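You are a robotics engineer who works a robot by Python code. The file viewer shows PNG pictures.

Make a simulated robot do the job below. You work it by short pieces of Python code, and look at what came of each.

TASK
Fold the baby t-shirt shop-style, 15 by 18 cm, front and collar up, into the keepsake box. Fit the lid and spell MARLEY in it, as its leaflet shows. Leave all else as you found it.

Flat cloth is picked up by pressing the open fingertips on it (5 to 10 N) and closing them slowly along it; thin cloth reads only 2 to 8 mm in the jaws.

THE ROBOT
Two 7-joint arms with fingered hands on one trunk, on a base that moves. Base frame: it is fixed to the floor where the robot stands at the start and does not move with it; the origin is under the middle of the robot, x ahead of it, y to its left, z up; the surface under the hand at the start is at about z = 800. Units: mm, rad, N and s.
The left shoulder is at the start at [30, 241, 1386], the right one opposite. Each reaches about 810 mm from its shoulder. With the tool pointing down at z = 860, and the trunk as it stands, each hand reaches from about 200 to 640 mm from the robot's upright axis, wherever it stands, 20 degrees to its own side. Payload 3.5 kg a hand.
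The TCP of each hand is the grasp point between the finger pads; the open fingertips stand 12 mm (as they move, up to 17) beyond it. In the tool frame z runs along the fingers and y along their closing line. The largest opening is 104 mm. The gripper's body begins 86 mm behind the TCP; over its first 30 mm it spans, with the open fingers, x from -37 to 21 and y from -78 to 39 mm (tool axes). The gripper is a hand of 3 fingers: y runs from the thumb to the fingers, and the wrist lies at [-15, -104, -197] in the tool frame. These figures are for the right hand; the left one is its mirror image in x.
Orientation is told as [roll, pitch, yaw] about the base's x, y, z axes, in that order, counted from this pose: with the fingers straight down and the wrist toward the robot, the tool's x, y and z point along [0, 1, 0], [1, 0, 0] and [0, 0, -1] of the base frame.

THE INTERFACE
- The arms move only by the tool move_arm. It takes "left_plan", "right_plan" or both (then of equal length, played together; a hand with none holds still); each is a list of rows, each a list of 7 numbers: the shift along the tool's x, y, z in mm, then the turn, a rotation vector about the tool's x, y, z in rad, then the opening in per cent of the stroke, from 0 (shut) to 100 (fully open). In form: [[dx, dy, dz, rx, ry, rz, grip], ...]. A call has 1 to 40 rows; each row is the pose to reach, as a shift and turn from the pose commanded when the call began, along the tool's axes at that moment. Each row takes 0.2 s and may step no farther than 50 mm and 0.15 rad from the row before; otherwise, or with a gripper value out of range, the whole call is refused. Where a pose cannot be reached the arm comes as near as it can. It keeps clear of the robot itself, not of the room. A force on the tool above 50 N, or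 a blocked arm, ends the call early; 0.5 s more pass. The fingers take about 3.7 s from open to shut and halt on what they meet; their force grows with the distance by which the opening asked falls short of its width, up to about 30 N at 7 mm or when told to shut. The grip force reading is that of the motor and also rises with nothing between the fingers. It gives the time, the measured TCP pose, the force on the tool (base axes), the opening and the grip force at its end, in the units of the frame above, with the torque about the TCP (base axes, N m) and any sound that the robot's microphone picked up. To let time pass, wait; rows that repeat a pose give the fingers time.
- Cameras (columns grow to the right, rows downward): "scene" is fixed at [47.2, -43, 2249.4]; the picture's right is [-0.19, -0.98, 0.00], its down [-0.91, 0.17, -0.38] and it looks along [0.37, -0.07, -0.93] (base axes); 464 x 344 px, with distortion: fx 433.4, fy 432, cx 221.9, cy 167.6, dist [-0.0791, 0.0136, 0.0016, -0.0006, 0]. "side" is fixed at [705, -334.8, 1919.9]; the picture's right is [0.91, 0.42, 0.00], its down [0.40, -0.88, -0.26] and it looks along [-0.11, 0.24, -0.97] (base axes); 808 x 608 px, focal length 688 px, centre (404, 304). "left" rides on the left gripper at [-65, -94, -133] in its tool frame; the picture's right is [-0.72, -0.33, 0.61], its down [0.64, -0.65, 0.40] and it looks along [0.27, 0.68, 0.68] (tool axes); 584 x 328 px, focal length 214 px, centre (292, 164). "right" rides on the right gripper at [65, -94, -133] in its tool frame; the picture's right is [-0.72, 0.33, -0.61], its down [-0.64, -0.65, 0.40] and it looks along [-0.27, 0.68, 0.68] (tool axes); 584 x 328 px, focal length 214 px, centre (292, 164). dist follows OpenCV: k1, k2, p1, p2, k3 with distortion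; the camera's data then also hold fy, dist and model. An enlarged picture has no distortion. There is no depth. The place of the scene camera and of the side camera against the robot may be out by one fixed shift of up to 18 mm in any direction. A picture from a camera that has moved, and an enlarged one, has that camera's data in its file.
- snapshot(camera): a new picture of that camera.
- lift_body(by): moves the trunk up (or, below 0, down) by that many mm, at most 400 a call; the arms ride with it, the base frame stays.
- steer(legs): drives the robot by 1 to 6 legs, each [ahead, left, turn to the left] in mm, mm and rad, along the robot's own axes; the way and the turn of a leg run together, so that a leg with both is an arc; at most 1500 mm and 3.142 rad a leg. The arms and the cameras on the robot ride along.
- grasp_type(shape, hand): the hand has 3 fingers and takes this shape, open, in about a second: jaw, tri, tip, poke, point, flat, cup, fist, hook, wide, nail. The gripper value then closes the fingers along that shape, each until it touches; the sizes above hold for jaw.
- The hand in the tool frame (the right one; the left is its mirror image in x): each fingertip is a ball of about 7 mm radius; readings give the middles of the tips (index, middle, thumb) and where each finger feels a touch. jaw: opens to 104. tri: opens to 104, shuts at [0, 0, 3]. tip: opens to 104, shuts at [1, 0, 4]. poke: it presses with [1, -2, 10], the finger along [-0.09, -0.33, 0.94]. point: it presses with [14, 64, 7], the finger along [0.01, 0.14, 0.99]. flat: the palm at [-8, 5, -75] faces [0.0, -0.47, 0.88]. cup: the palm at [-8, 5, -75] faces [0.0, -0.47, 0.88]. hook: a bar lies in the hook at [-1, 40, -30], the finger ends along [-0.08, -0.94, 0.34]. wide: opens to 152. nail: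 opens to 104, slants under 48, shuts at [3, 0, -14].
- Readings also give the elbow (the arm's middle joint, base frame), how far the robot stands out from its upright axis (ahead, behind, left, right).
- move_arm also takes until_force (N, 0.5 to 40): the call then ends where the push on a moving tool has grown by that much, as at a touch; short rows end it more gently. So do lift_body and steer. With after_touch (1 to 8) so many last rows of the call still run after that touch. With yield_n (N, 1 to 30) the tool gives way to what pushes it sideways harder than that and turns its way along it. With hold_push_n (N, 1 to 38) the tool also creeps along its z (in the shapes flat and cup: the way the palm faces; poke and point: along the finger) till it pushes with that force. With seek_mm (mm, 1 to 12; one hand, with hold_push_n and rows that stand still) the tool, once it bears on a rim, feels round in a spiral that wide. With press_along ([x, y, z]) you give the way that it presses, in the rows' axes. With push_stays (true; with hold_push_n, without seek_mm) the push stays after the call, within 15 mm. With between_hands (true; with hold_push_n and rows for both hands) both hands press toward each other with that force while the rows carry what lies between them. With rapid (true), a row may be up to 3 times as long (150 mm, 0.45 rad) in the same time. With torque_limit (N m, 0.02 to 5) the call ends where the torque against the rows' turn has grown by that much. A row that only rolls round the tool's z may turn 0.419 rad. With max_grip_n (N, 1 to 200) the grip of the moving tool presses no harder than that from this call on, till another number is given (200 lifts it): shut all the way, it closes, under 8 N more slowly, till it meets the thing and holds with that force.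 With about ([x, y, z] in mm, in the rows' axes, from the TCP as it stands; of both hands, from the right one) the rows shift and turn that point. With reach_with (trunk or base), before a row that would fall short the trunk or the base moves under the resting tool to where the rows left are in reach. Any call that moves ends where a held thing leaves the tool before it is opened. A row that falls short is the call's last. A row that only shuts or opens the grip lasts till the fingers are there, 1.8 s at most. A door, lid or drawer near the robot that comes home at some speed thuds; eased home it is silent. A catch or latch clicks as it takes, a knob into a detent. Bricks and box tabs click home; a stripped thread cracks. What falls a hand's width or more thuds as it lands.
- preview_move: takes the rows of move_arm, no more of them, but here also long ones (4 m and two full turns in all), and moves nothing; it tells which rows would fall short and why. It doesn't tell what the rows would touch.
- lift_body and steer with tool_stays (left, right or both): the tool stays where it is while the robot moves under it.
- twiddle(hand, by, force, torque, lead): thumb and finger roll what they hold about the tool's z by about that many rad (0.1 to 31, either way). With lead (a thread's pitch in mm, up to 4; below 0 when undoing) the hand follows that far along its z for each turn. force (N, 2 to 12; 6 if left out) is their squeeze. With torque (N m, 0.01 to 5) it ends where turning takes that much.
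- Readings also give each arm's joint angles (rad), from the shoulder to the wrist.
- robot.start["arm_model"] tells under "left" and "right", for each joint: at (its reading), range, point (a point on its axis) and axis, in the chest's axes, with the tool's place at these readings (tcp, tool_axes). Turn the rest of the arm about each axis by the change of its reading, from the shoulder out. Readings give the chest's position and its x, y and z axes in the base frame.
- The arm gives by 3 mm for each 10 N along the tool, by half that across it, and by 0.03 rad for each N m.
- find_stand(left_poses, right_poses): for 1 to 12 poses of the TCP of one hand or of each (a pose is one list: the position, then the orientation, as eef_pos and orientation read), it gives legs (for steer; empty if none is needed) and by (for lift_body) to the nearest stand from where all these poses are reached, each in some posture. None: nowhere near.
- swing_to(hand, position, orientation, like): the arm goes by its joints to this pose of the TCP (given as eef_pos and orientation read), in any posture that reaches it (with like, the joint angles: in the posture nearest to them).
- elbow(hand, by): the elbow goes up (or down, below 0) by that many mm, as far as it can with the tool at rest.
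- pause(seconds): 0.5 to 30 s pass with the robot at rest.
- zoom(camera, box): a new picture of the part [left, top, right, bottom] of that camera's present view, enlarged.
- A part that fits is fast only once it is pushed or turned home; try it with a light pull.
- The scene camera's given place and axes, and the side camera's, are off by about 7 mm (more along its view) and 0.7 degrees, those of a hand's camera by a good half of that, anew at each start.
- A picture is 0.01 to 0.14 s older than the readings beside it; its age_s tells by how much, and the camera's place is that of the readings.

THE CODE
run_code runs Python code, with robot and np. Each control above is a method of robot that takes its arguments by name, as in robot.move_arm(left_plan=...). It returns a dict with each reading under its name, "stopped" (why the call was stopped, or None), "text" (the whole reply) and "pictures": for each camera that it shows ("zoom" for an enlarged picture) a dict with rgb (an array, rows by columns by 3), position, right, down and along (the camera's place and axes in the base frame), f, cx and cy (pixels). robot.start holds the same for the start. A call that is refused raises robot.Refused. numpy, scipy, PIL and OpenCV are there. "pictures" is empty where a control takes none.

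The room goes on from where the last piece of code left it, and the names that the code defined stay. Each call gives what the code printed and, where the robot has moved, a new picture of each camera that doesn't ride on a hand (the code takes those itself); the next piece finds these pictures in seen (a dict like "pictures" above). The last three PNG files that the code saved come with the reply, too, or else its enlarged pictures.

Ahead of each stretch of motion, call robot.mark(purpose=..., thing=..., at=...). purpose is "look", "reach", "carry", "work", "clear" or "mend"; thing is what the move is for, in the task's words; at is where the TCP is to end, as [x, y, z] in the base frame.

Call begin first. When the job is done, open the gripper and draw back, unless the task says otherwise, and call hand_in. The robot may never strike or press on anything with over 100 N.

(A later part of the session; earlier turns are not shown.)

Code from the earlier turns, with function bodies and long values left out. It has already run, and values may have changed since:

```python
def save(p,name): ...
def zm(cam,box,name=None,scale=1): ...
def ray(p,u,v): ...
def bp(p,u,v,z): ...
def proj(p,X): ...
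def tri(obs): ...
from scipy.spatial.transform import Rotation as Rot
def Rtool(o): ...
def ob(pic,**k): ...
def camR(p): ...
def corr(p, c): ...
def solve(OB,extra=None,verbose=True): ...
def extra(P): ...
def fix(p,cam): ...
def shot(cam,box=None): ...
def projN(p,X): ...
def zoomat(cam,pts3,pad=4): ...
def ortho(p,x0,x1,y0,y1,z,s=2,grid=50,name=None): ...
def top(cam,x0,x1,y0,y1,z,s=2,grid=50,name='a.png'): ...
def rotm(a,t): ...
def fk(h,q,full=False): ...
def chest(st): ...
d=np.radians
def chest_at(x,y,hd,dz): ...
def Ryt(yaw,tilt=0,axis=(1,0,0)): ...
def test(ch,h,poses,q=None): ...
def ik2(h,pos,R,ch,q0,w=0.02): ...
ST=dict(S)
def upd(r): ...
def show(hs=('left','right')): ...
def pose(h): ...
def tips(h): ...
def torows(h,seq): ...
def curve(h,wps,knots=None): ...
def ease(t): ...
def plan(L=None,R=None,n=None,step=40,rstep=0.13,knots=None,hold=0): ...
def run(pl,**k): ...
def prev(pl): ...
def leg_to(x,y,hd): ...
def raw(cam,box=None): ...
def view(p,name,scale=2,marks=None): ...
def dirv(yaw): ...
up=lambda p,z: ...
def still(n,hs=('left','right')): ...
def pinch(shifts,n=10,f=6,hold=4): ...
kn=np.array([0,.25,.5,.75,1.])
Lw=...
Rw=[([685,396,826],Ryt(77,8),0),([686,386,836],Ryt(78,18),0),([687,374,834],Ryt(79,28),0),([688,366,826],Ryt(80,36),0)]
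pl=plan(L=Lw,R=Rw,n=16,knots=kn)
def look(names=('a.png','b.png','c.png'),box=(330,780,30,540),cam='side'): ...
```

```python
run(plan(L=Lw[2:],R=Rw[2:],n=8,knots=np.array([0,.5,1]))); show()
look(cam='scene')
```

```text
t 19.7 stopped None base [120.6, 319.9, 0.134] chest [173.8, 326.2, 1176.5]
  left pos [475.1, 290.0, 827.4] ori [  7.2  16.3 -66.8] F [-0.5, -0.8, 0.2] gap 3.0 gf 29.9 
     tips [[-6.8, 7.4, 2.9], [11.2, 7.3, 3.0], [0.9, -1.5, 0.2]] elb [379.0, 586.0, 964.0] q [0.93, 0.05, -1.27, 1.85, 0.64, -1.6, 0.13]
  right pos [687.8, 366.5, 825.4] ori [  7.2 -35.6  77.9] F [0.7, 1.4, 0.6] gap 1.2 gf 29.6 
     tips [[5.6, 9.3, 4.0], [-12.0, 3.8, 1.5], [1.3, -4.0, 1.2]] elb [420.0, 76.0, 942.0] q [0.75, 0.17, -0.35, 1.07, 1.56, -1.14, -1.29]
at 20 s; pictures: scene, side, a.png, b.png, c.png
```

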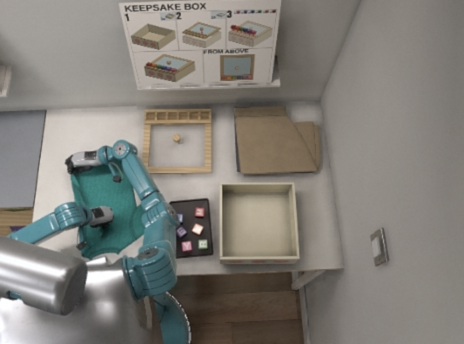

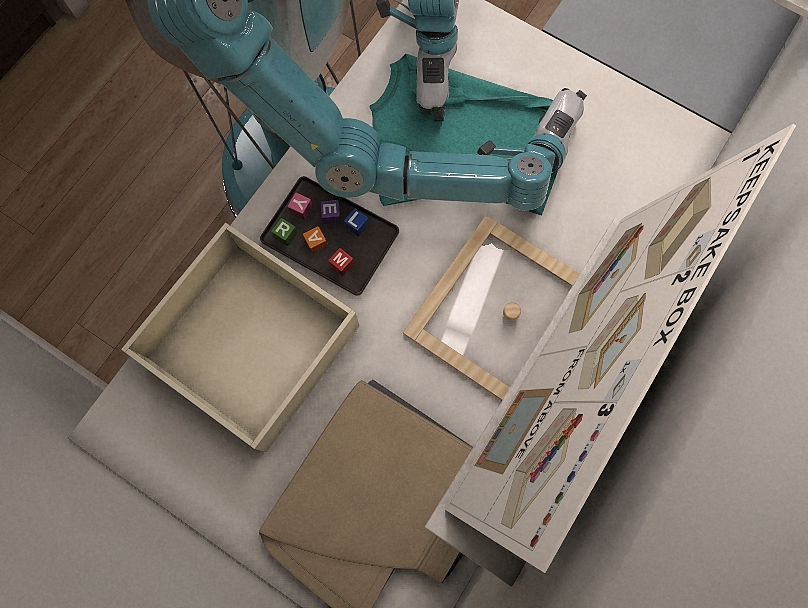

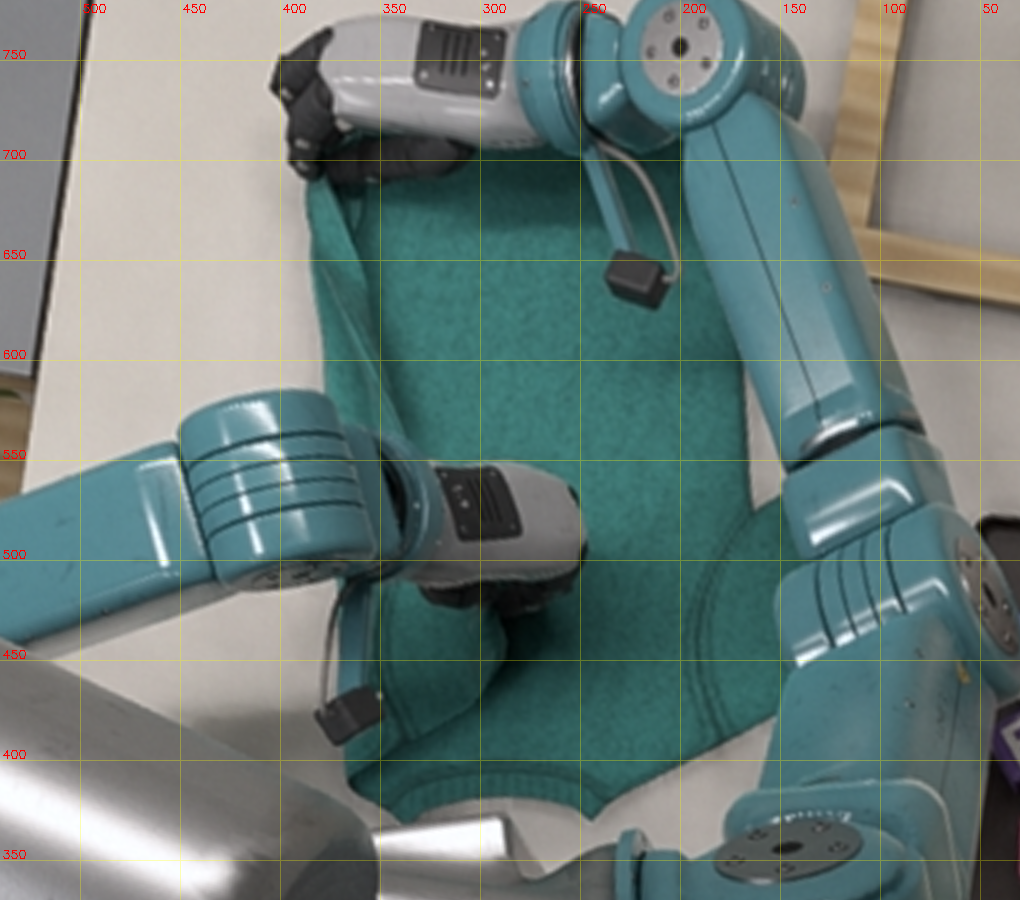

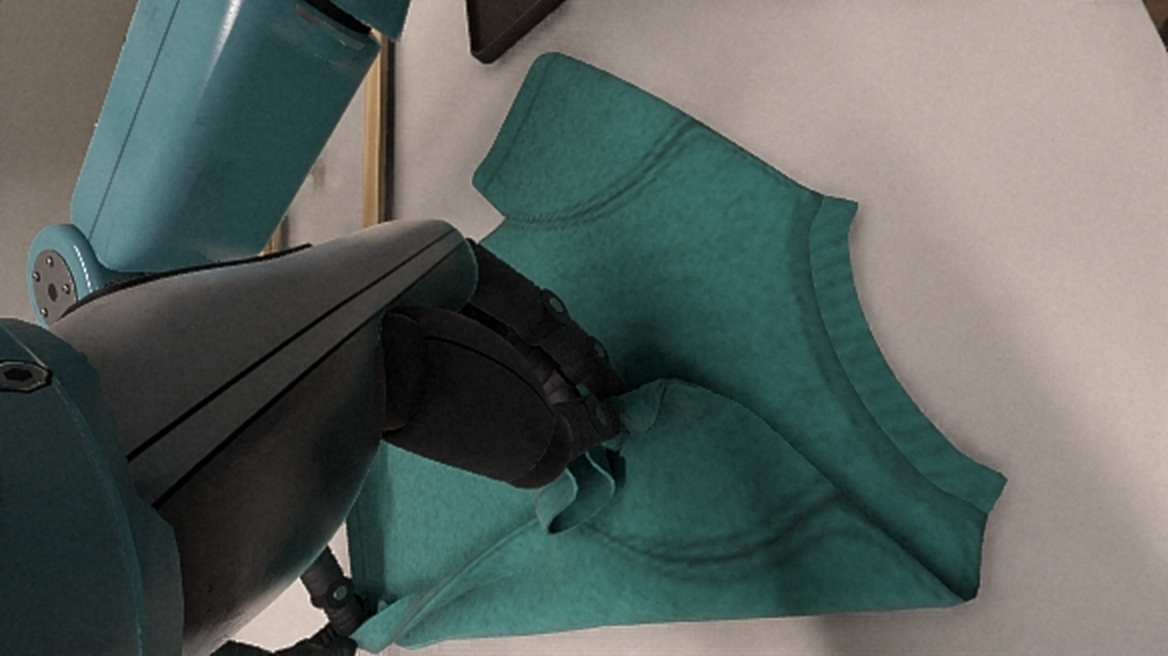

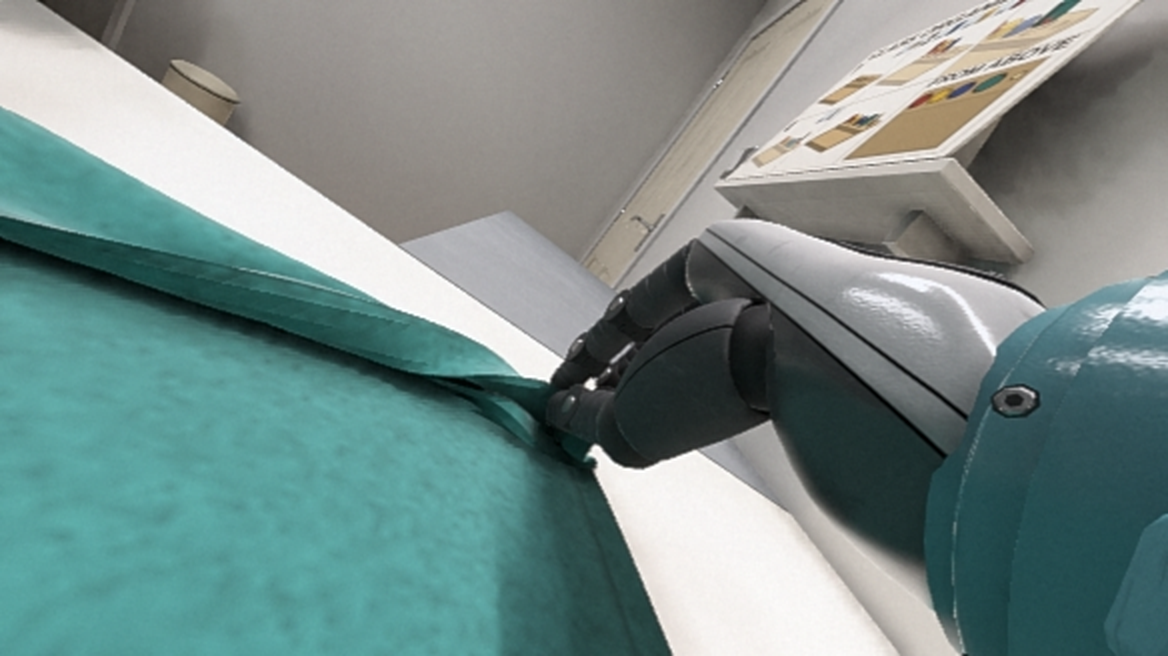

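```python
view(shot('left',[140,260,260,328]),'a.png',2)
view(shot('right',[200,165,330,250]),'b.png',2)
view(zoomat('scene',[[620,330,803],[740,410,803],[740,330,830],[620,410,803]]),'c.png',2)
```

```text
at 20 s; pictures: a.png, b.png, c.png
```

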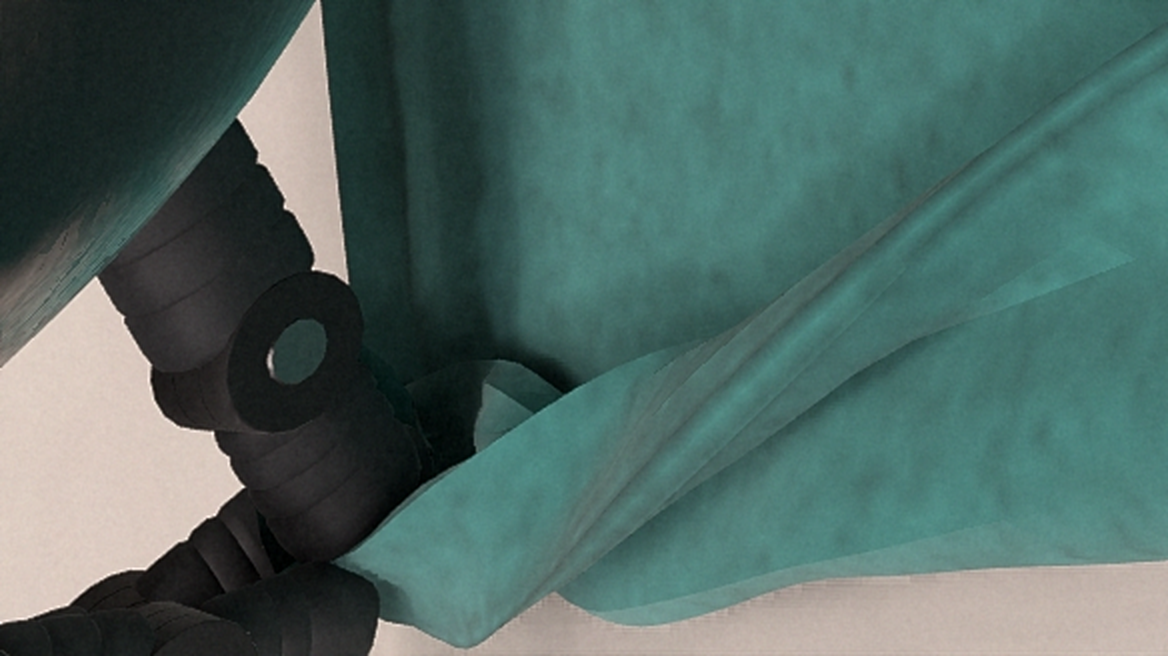

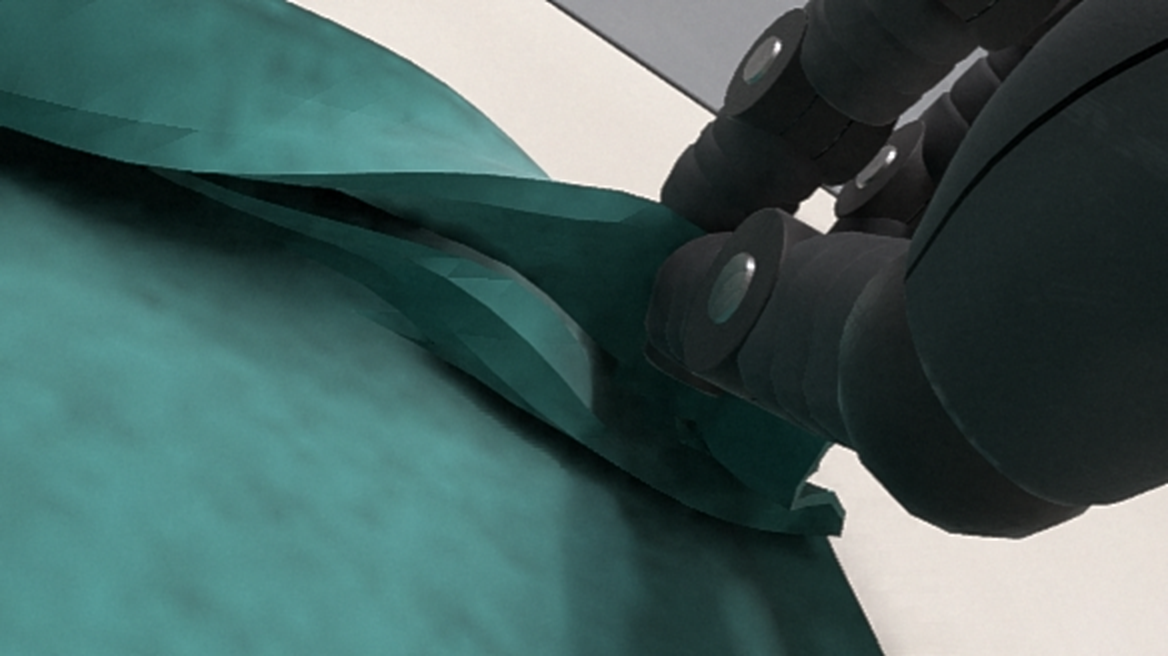

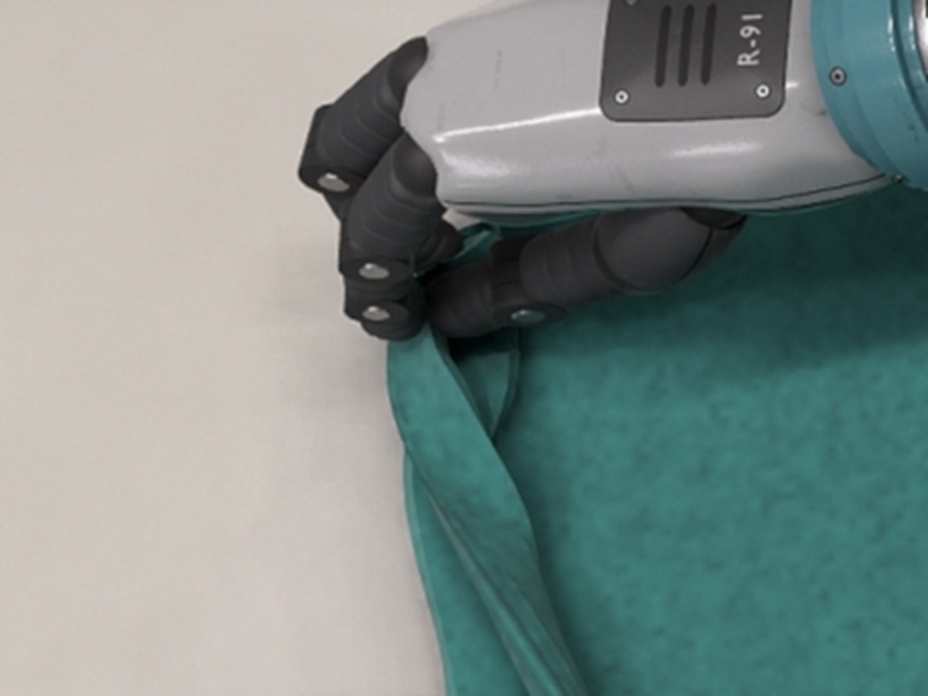

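```python
run(plan(R=[([689,346,826],Ryt(80,36),0)],n=4)); show(['right'])
view(shot('left',[140,260,260,328]),'a.png',2)
view(shot('right',[200,165,330,250]),'b.png',2)
top('scene',550,780,280,440,803,4,20,'c.png')
```

```text
t 20.7 stopped None base [120.6, 319.9, 0.134] chest [173.8, 326.0, 1176.5]
  right pos [688.6, 345.6, 826.6] ori [  7.1 -35.5  77.9] F [0.6, 1.5, -0.2] gap 1.2 gf 29.9 
     tips [[5.6, 9.3, 4.0], [-12.0, 3.8, 1.5], [1.3, -4.0, 1.2]] elb [418.0, 64.0, 941.0] q [0.74, 0.2, -0.33, 1.09, 1.58, -1.17, -1.29]
at 21 s; pictures: scene, side, a.png, b.png, c.png
```

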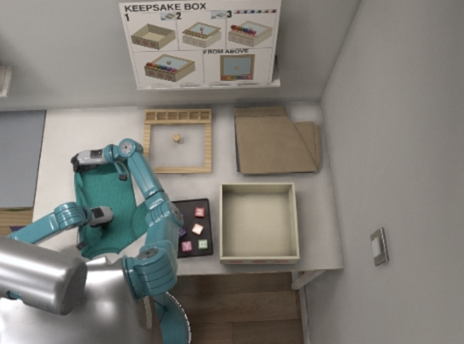

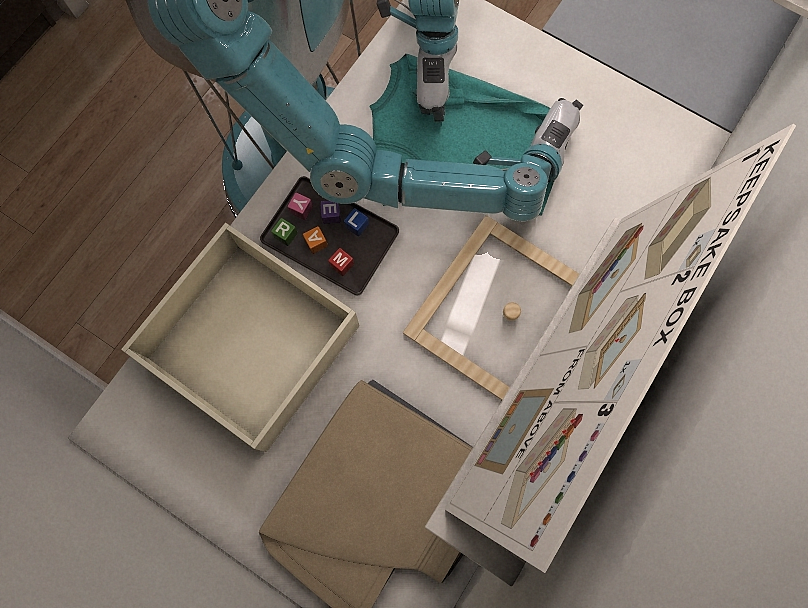

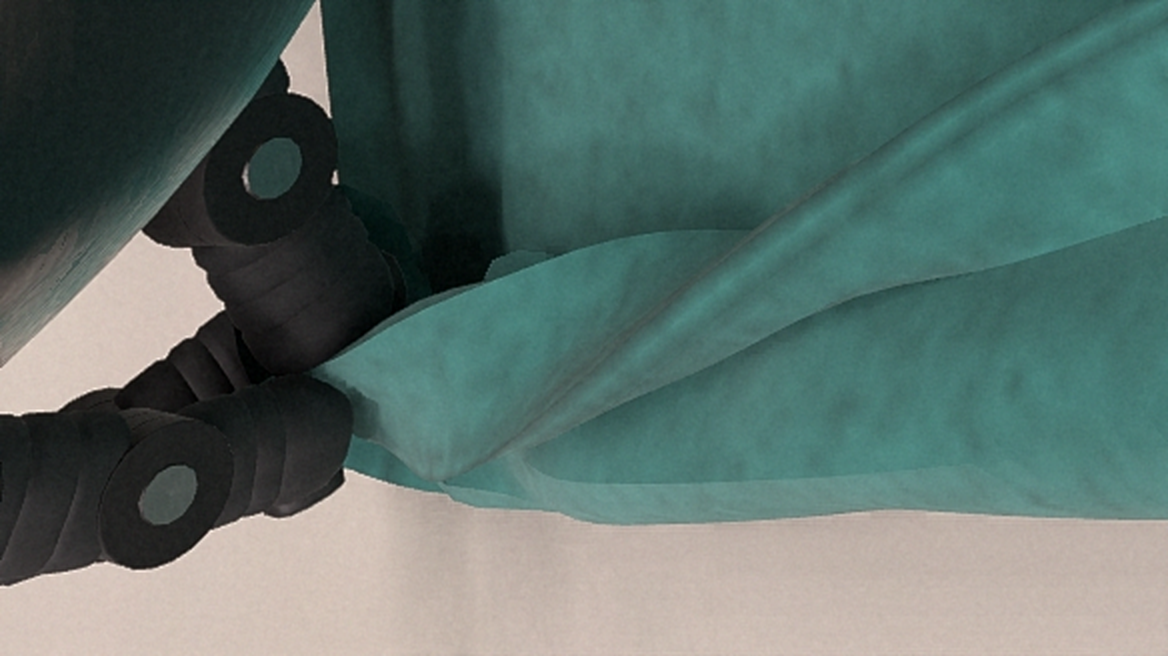

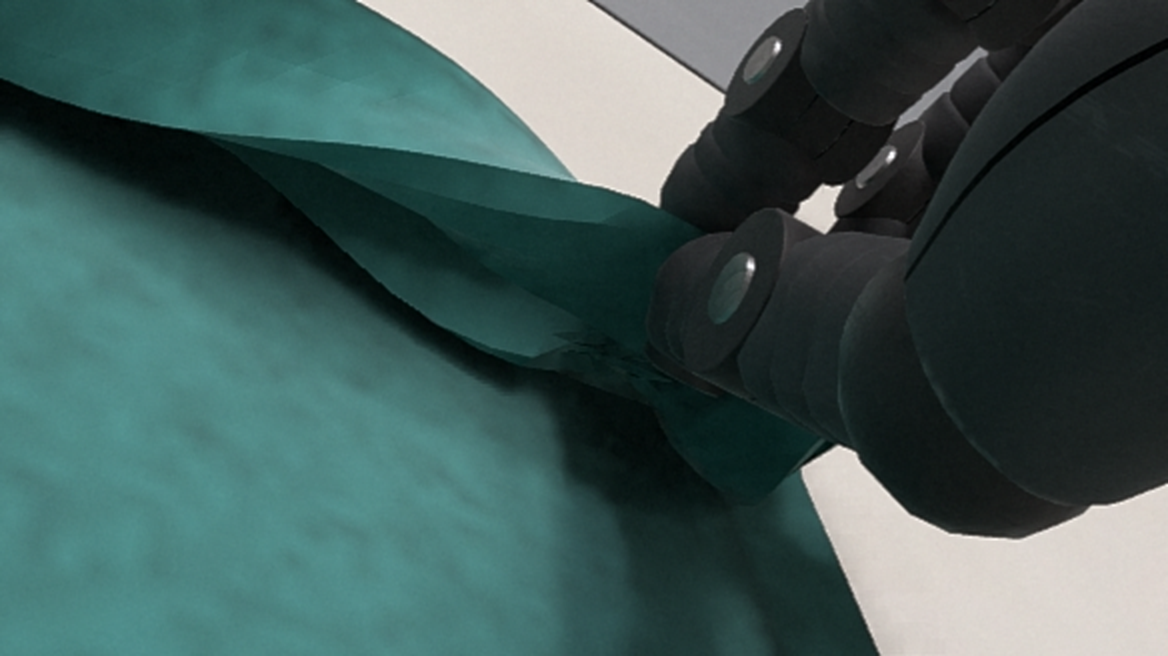

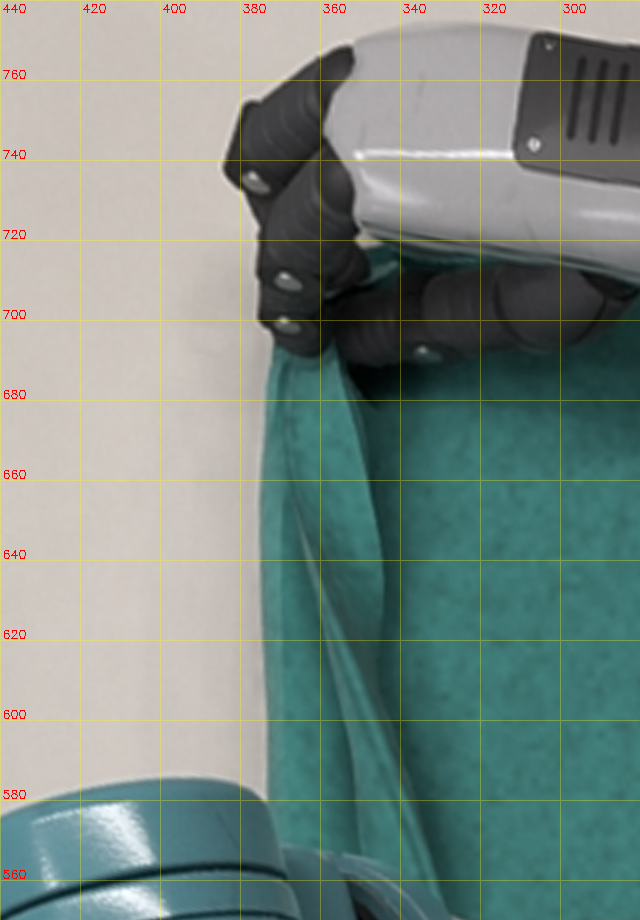

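```python
robot.mark(purpose='clear',thing='baby t-shirt',at=[480,265,850])
Lw=[([476,286,830],Ryt(-68,18),30),([482,255,842],Ryt(-68,14),35)]
Rw=[([689,343,831],Ryt(80,36),26),([688,312,842],Ryt(80,30),30)]
run(plan(L=Lw,R=Rw,n=12,knots=np.array([0,.55,1]))); show()
look(cam='scene')
```

```text
t 23.9 stopped None base [120.6, 319.9, 0.134] chest [173.8, 326.1, 1176.6]
  left pos [482.1, 255.0, 842.3] ori [  5.5  13.4 -67.3] F [-0.9, -0.7, 0.2] gap 35.0 gf 0.1 
     tips [[-6.7, 25.3, 3.9], [11.4, 24.7, 3.9], [-0.2, -24.9, 3.4]] elb [389.0, 563.0, 975.0] q [0.97, -0.02, -1.26, 1.77, 0.68, -1.56, 0.15]
  right pos [688.5, 312.0, 841.6] ori [  6.  -29.2  78.2] F [0.3, 0.8, 0.4] gap 29.5 gf 0.0 
     tips [[5.9, 21.8, 4.2], [-10.5, 21.8, 3.8], [0.1, -23.0, 3.4]] elb [419.0, 37.0, 947.0] q [0.74, 0.3, -0.36, 1.23, 1.51, -1.21, -1.14]
at 24 s; pictures: scene, side, a.png, b.png, c.png
```

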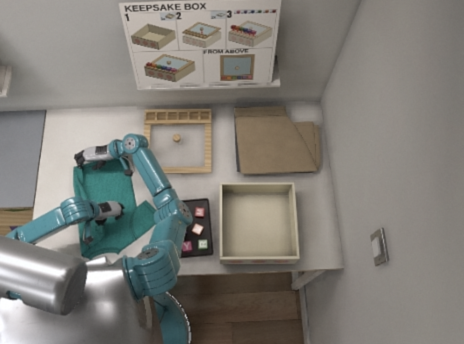

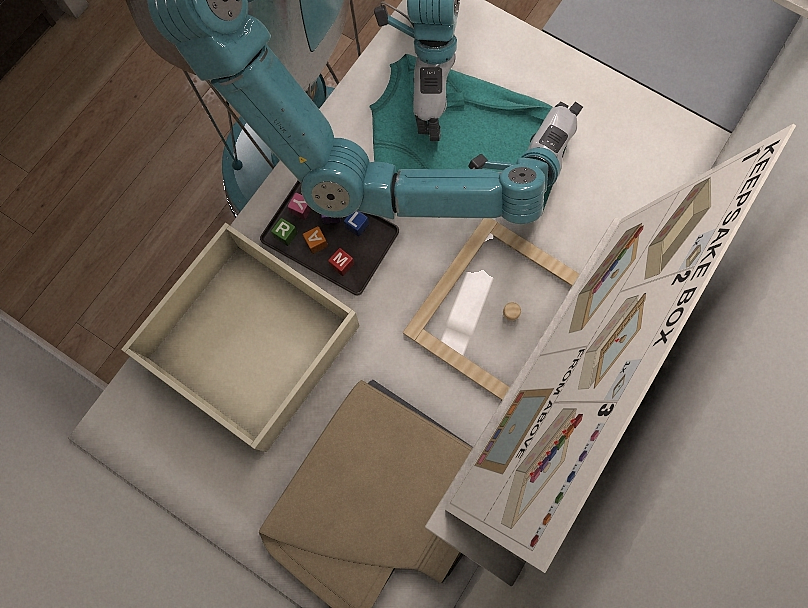

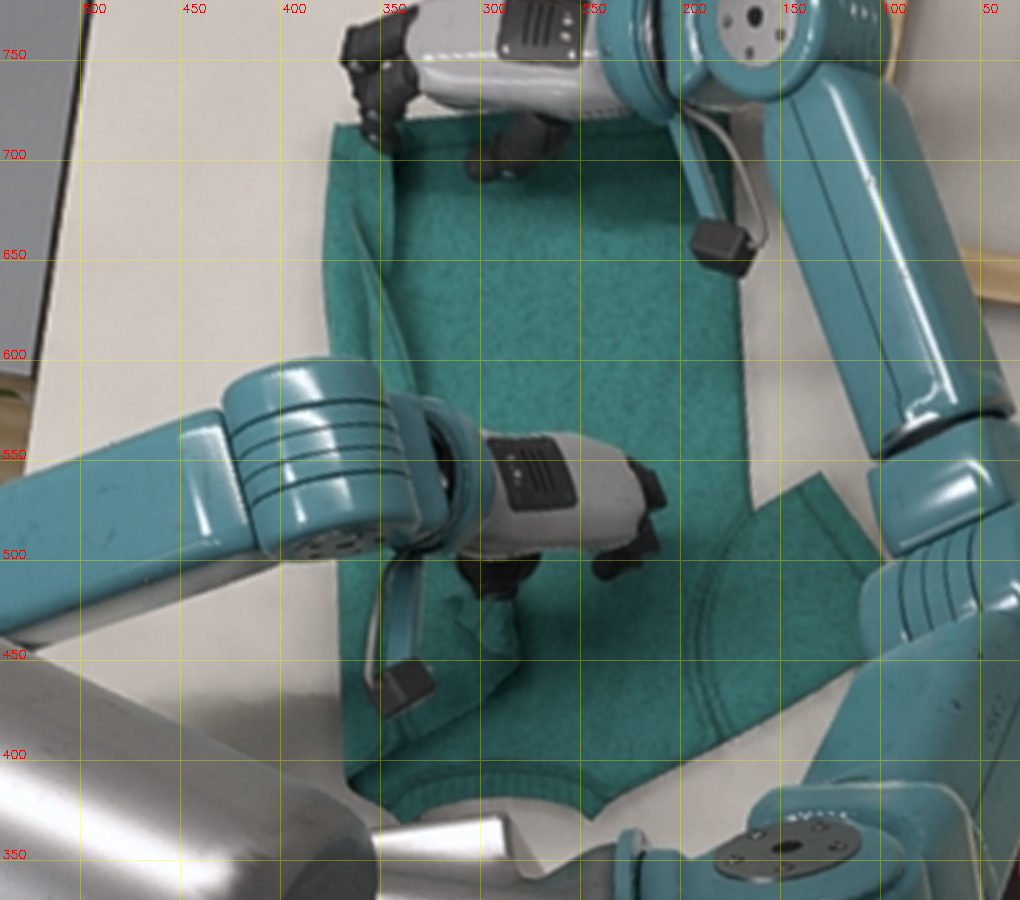

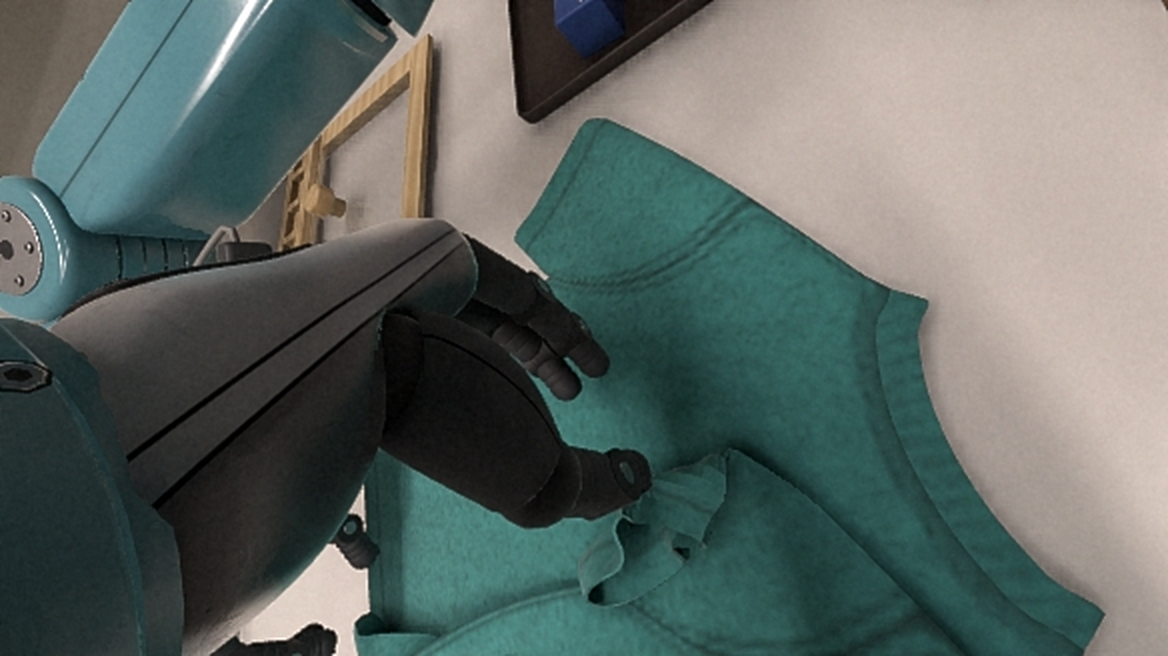

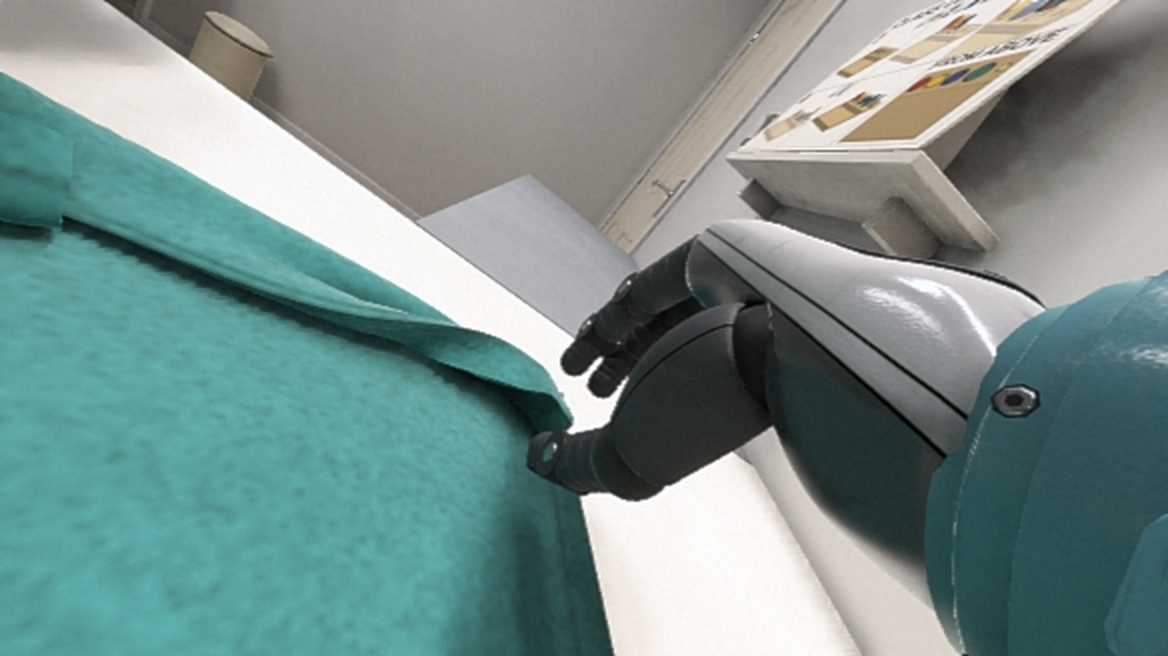

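```python
def pre(p,R,st):
    # world pose now that becomes (p,R) after driving to stand st
    bx,by,bh=ST['robot x, y, heading']; Rz=Rot.from_euler('z',bh-st[2]).as_matrix()
    return Rz@(np.array(p,float)-[st[0],st[1],0])+[bx,by,0],Rz@R
pz=zoomat('scene',[[400,60,803],[760,60,803],[400,250,803],[760,250,803]])
ortho(pz,400,760,50,260,803,3,20,'a.png')
st2=(112,228,d(-4))
pL,RL=pre([706,195,865],Ryt(-74),st2); pR,RR=pre([478,100,865],Ryt(80),st2)
print(pL,pR)
Lw=[([560,400,880],Ryt(-66,5),30),(pL,RL,20)]
Rw=[([620,215,885],Ryt(85,12),28),(pR,RR,22)]
pl=plan(L=Lw,R=Rw,knots=np.array([0,.5,1])); prev(pl)
```

```text
[709.  407.8 865. ] [504.9 268.6 865. ]
{'left_plan': 11, 'right_plan': 11} every row is in reach
left fingertips at the last pose, as now bent (base frame): [[716.0, 382.0, 859.0], [731.0, 390.0, 859.0], [698.0, 429.0, 860.0]]
right fingertips at the last pose, as now bent (base frame): [[498.0, 290.0, 860.0], [515.0, 291.0, 860.0], [505.0, 245.0, 861.0]]
at 24 s; pictures: scene, side, a.png
```

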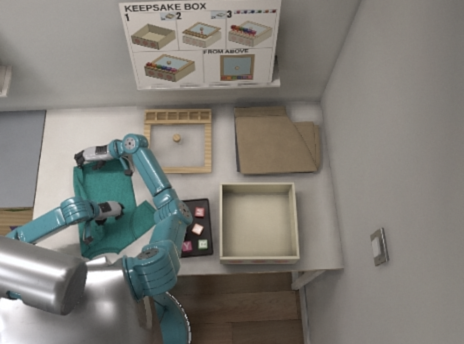

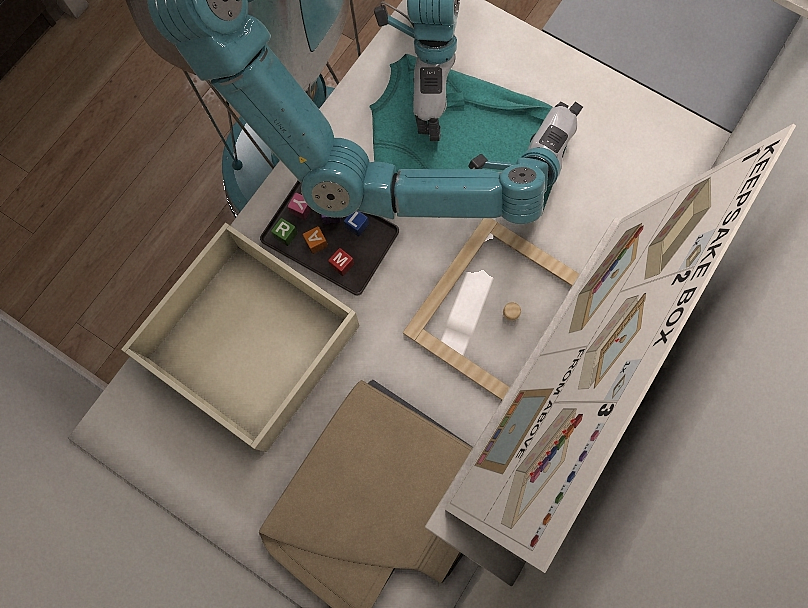

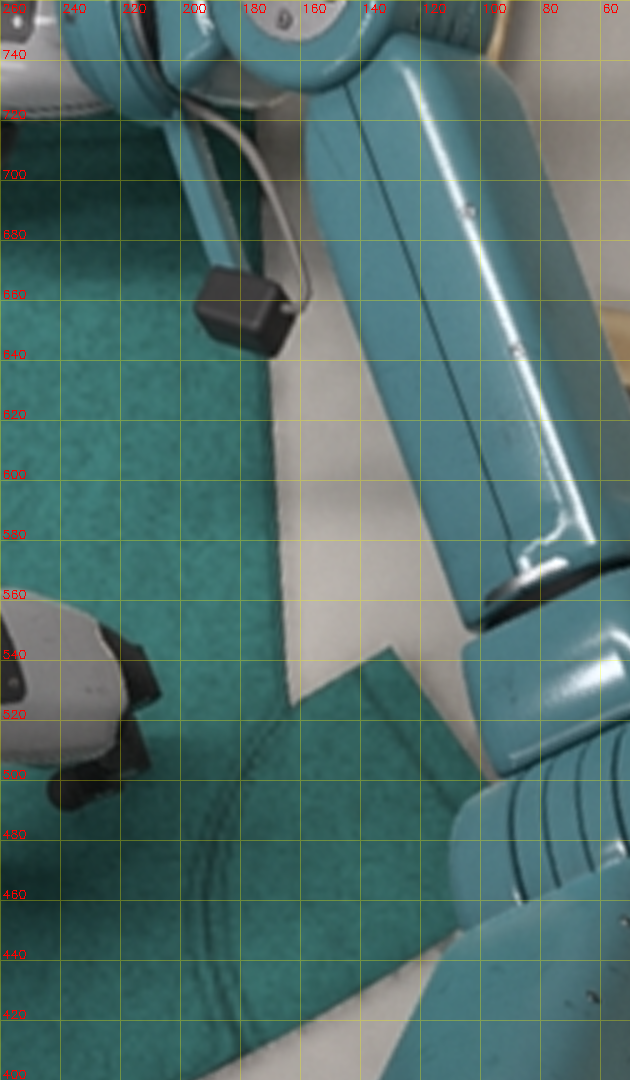

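```python
robot.mark(purpose='reach',thing='baby t-shirt',at=[478,100,865])
Lw=[([560,400,880],Ryt(-66,5),28),(pL,RL,20)]
Rw=[([620,215,885],Ryt(85,12),25),(pR,RR,20)]
run(plan(L=Lw,R=Rw,knots=np.array([0,.5,1]))); show()
if ST['right_elbow'][2]>965:
    upd(robot.steer(legs=[leg_to(*st2)])); show()
look(cam='side')
```

```text
t 26.6 stopped None base [120.6, 319.9, 0.134] chest [173.7, 326.0, 1176.6]
  left pos [709.2, 407.6, 863.7] ori [ -0.5   0.1 -62.4] F [-0.9, -1.5, 0.2] gap 18.2 gf 0.1 
     tips [[-6.2, 17.1, 4.0], [10.8, 17.3, 4.0], [0.1, -18.5, 2.7]] elb [423.0, 624.0, 1032.0] q [1.18, 0.14, -0.87, 1.05, 1.16, -1.22, -0.62]
  right pos [504.8, 269.1, 864.6] ori [-0.2 -0.2 91.6] F [0.2, 0.1, 0.2] gap 21.0 gf 0.0 
     tips [[5.6, 18.5, 4.4], [-11.1, 17.2, 4.5], [0.0, -17.8, 3.2]] elb [375.0, -45.0, 947.0] q [0.58, 0.59, -0.59, 2.16, 1.15, -1.49, -0.49]
at 27 s; pictures: scene, side, a.png, b.png, c.png
```

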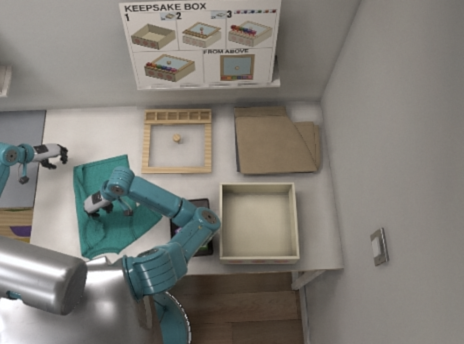

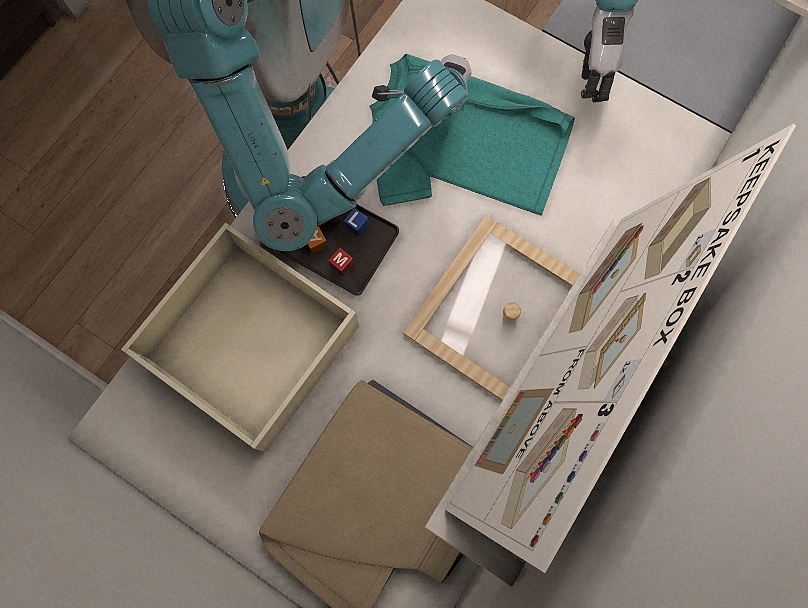

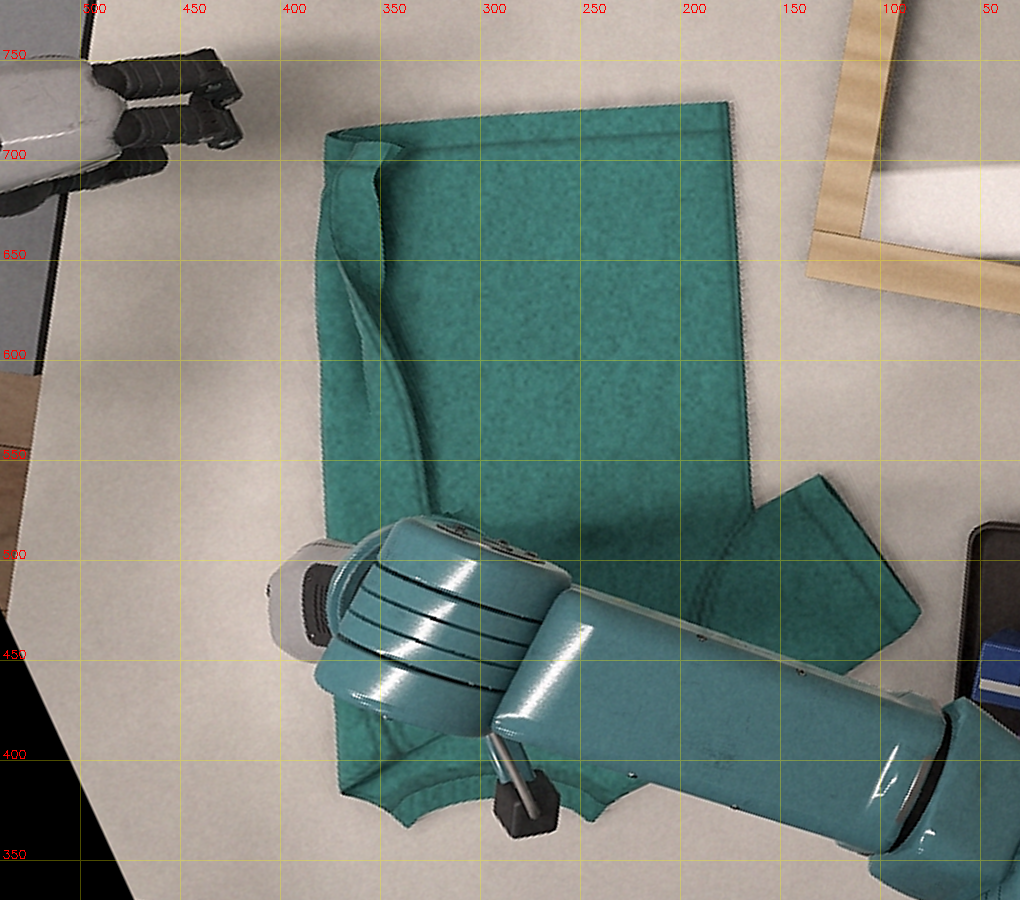

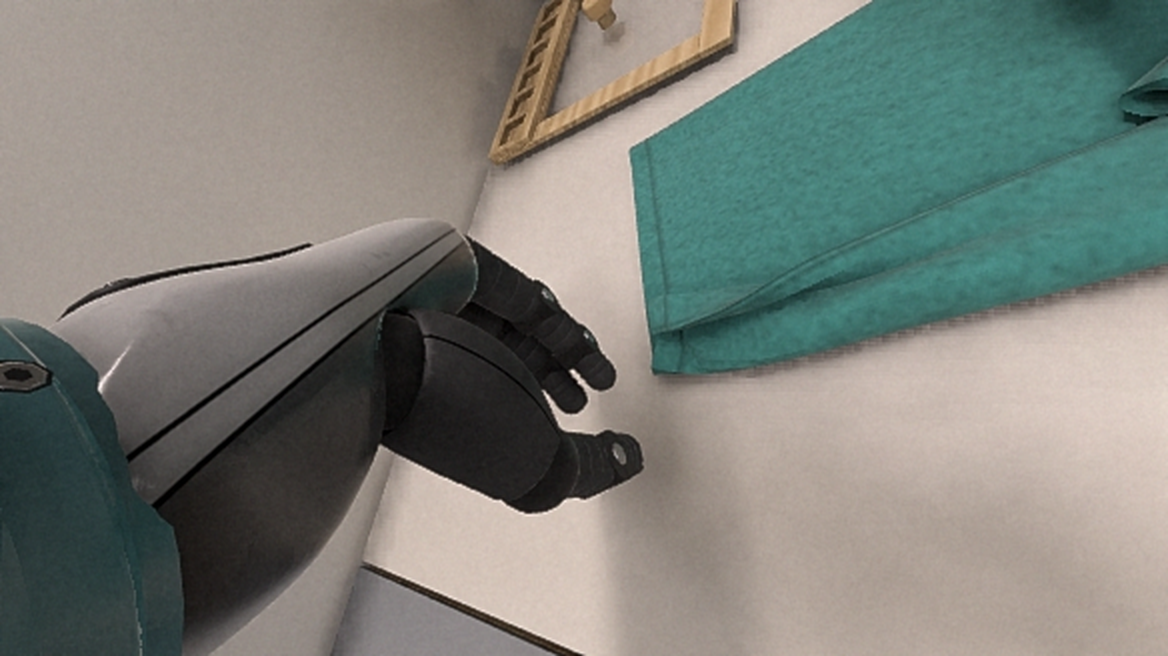

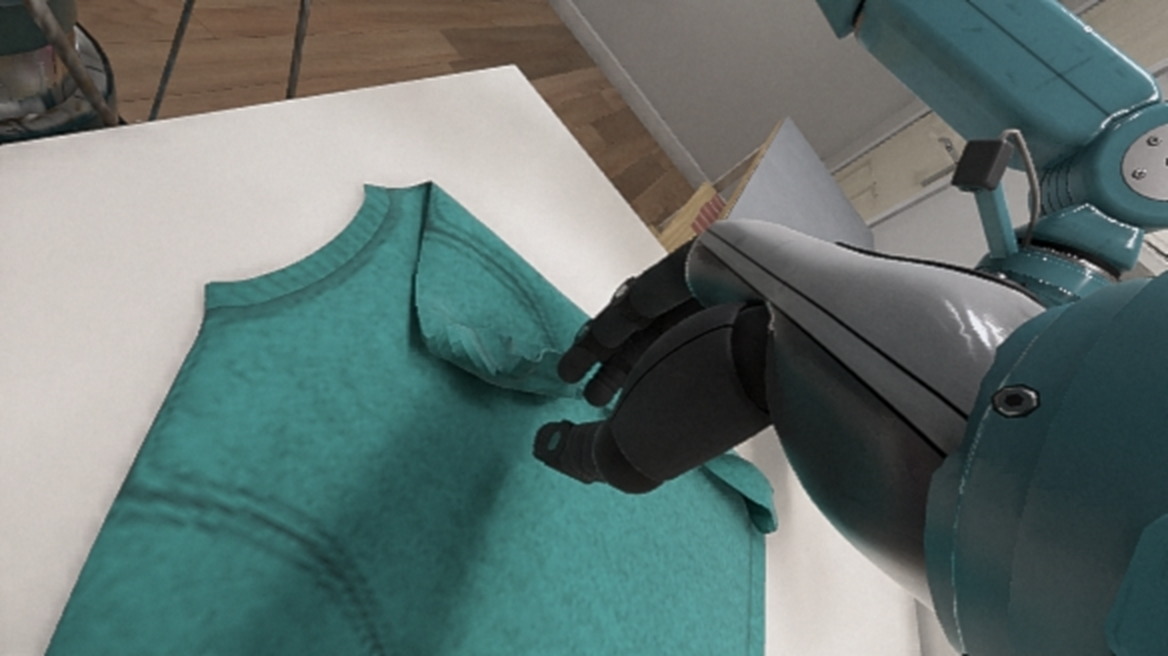

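```python
view(shot('right',[190,140,310,215]),'a.png',2)
r=upd(robot.elbow(hand='right',by=70)); show(['right'])
if ST['right_elbow'][2]>985:
    upd(robot.steer(legs=[leg_to(*st2)])); show()
view(shot('left'),'b.png',2); view(shot('right'),'c.png',2)
```

```text
t 27.7 stopped None base [120.6, 319.9, 0.134] chest [173.4, 326.1, 1176.8]
  right pos [504.4, 269.1, 864.6] ori [-0.2 -0.1 91.6] F [-0.4, -0.2, -0.1] gap 21.0 gf 0.1 
     tips [[5.6, 18.5, 4.4], [-11.1, 17.2, 4.5], [0.0, -17.8, 3.2]] elb [411.0, -88.0, 1013.0] q [0.86, 0.81, -0.97, 2.16, 1.28, -1.19, -0.37]
t 29.2 stopped None base [111.1, 221.2, -0.069] chest [165.0, 221.8, 1176.8]
  left pos [705.8, 191.3, 863.6] ori [ -0.4   0.1 -74.3] F [0.0, -1.2, -0.4] gap 18.0 gf 0.1 
     tips [[-6.2, 17.1, 4.0], [10.8, 17.3, 4.0], [0.1, -18.5, 2.7]] elb [470.0, 462.0, 1032.0] q [1.18, 0.14, -0.87, 1.06, 1.16, -1.21, -0.62]
  right pos [477.2, 97.9, 864.5] ori [-0.2 -0.2 79.7] F [-0.2, 0.1, -0.1] gap 21.0 gf 0.0 
     tips [[5.6, 18.5, 4.4], [-11.1, 17.2, 4.5], [0.0, -17.8, 3.2]] elb [312.0, -231.0, 1013.0] q [0.86, 0.81, -0.96, 2.16, 1.28, -1.19, -0.37]
at 29 s; pictures: scene, side, a.png, b.png, c.png
```

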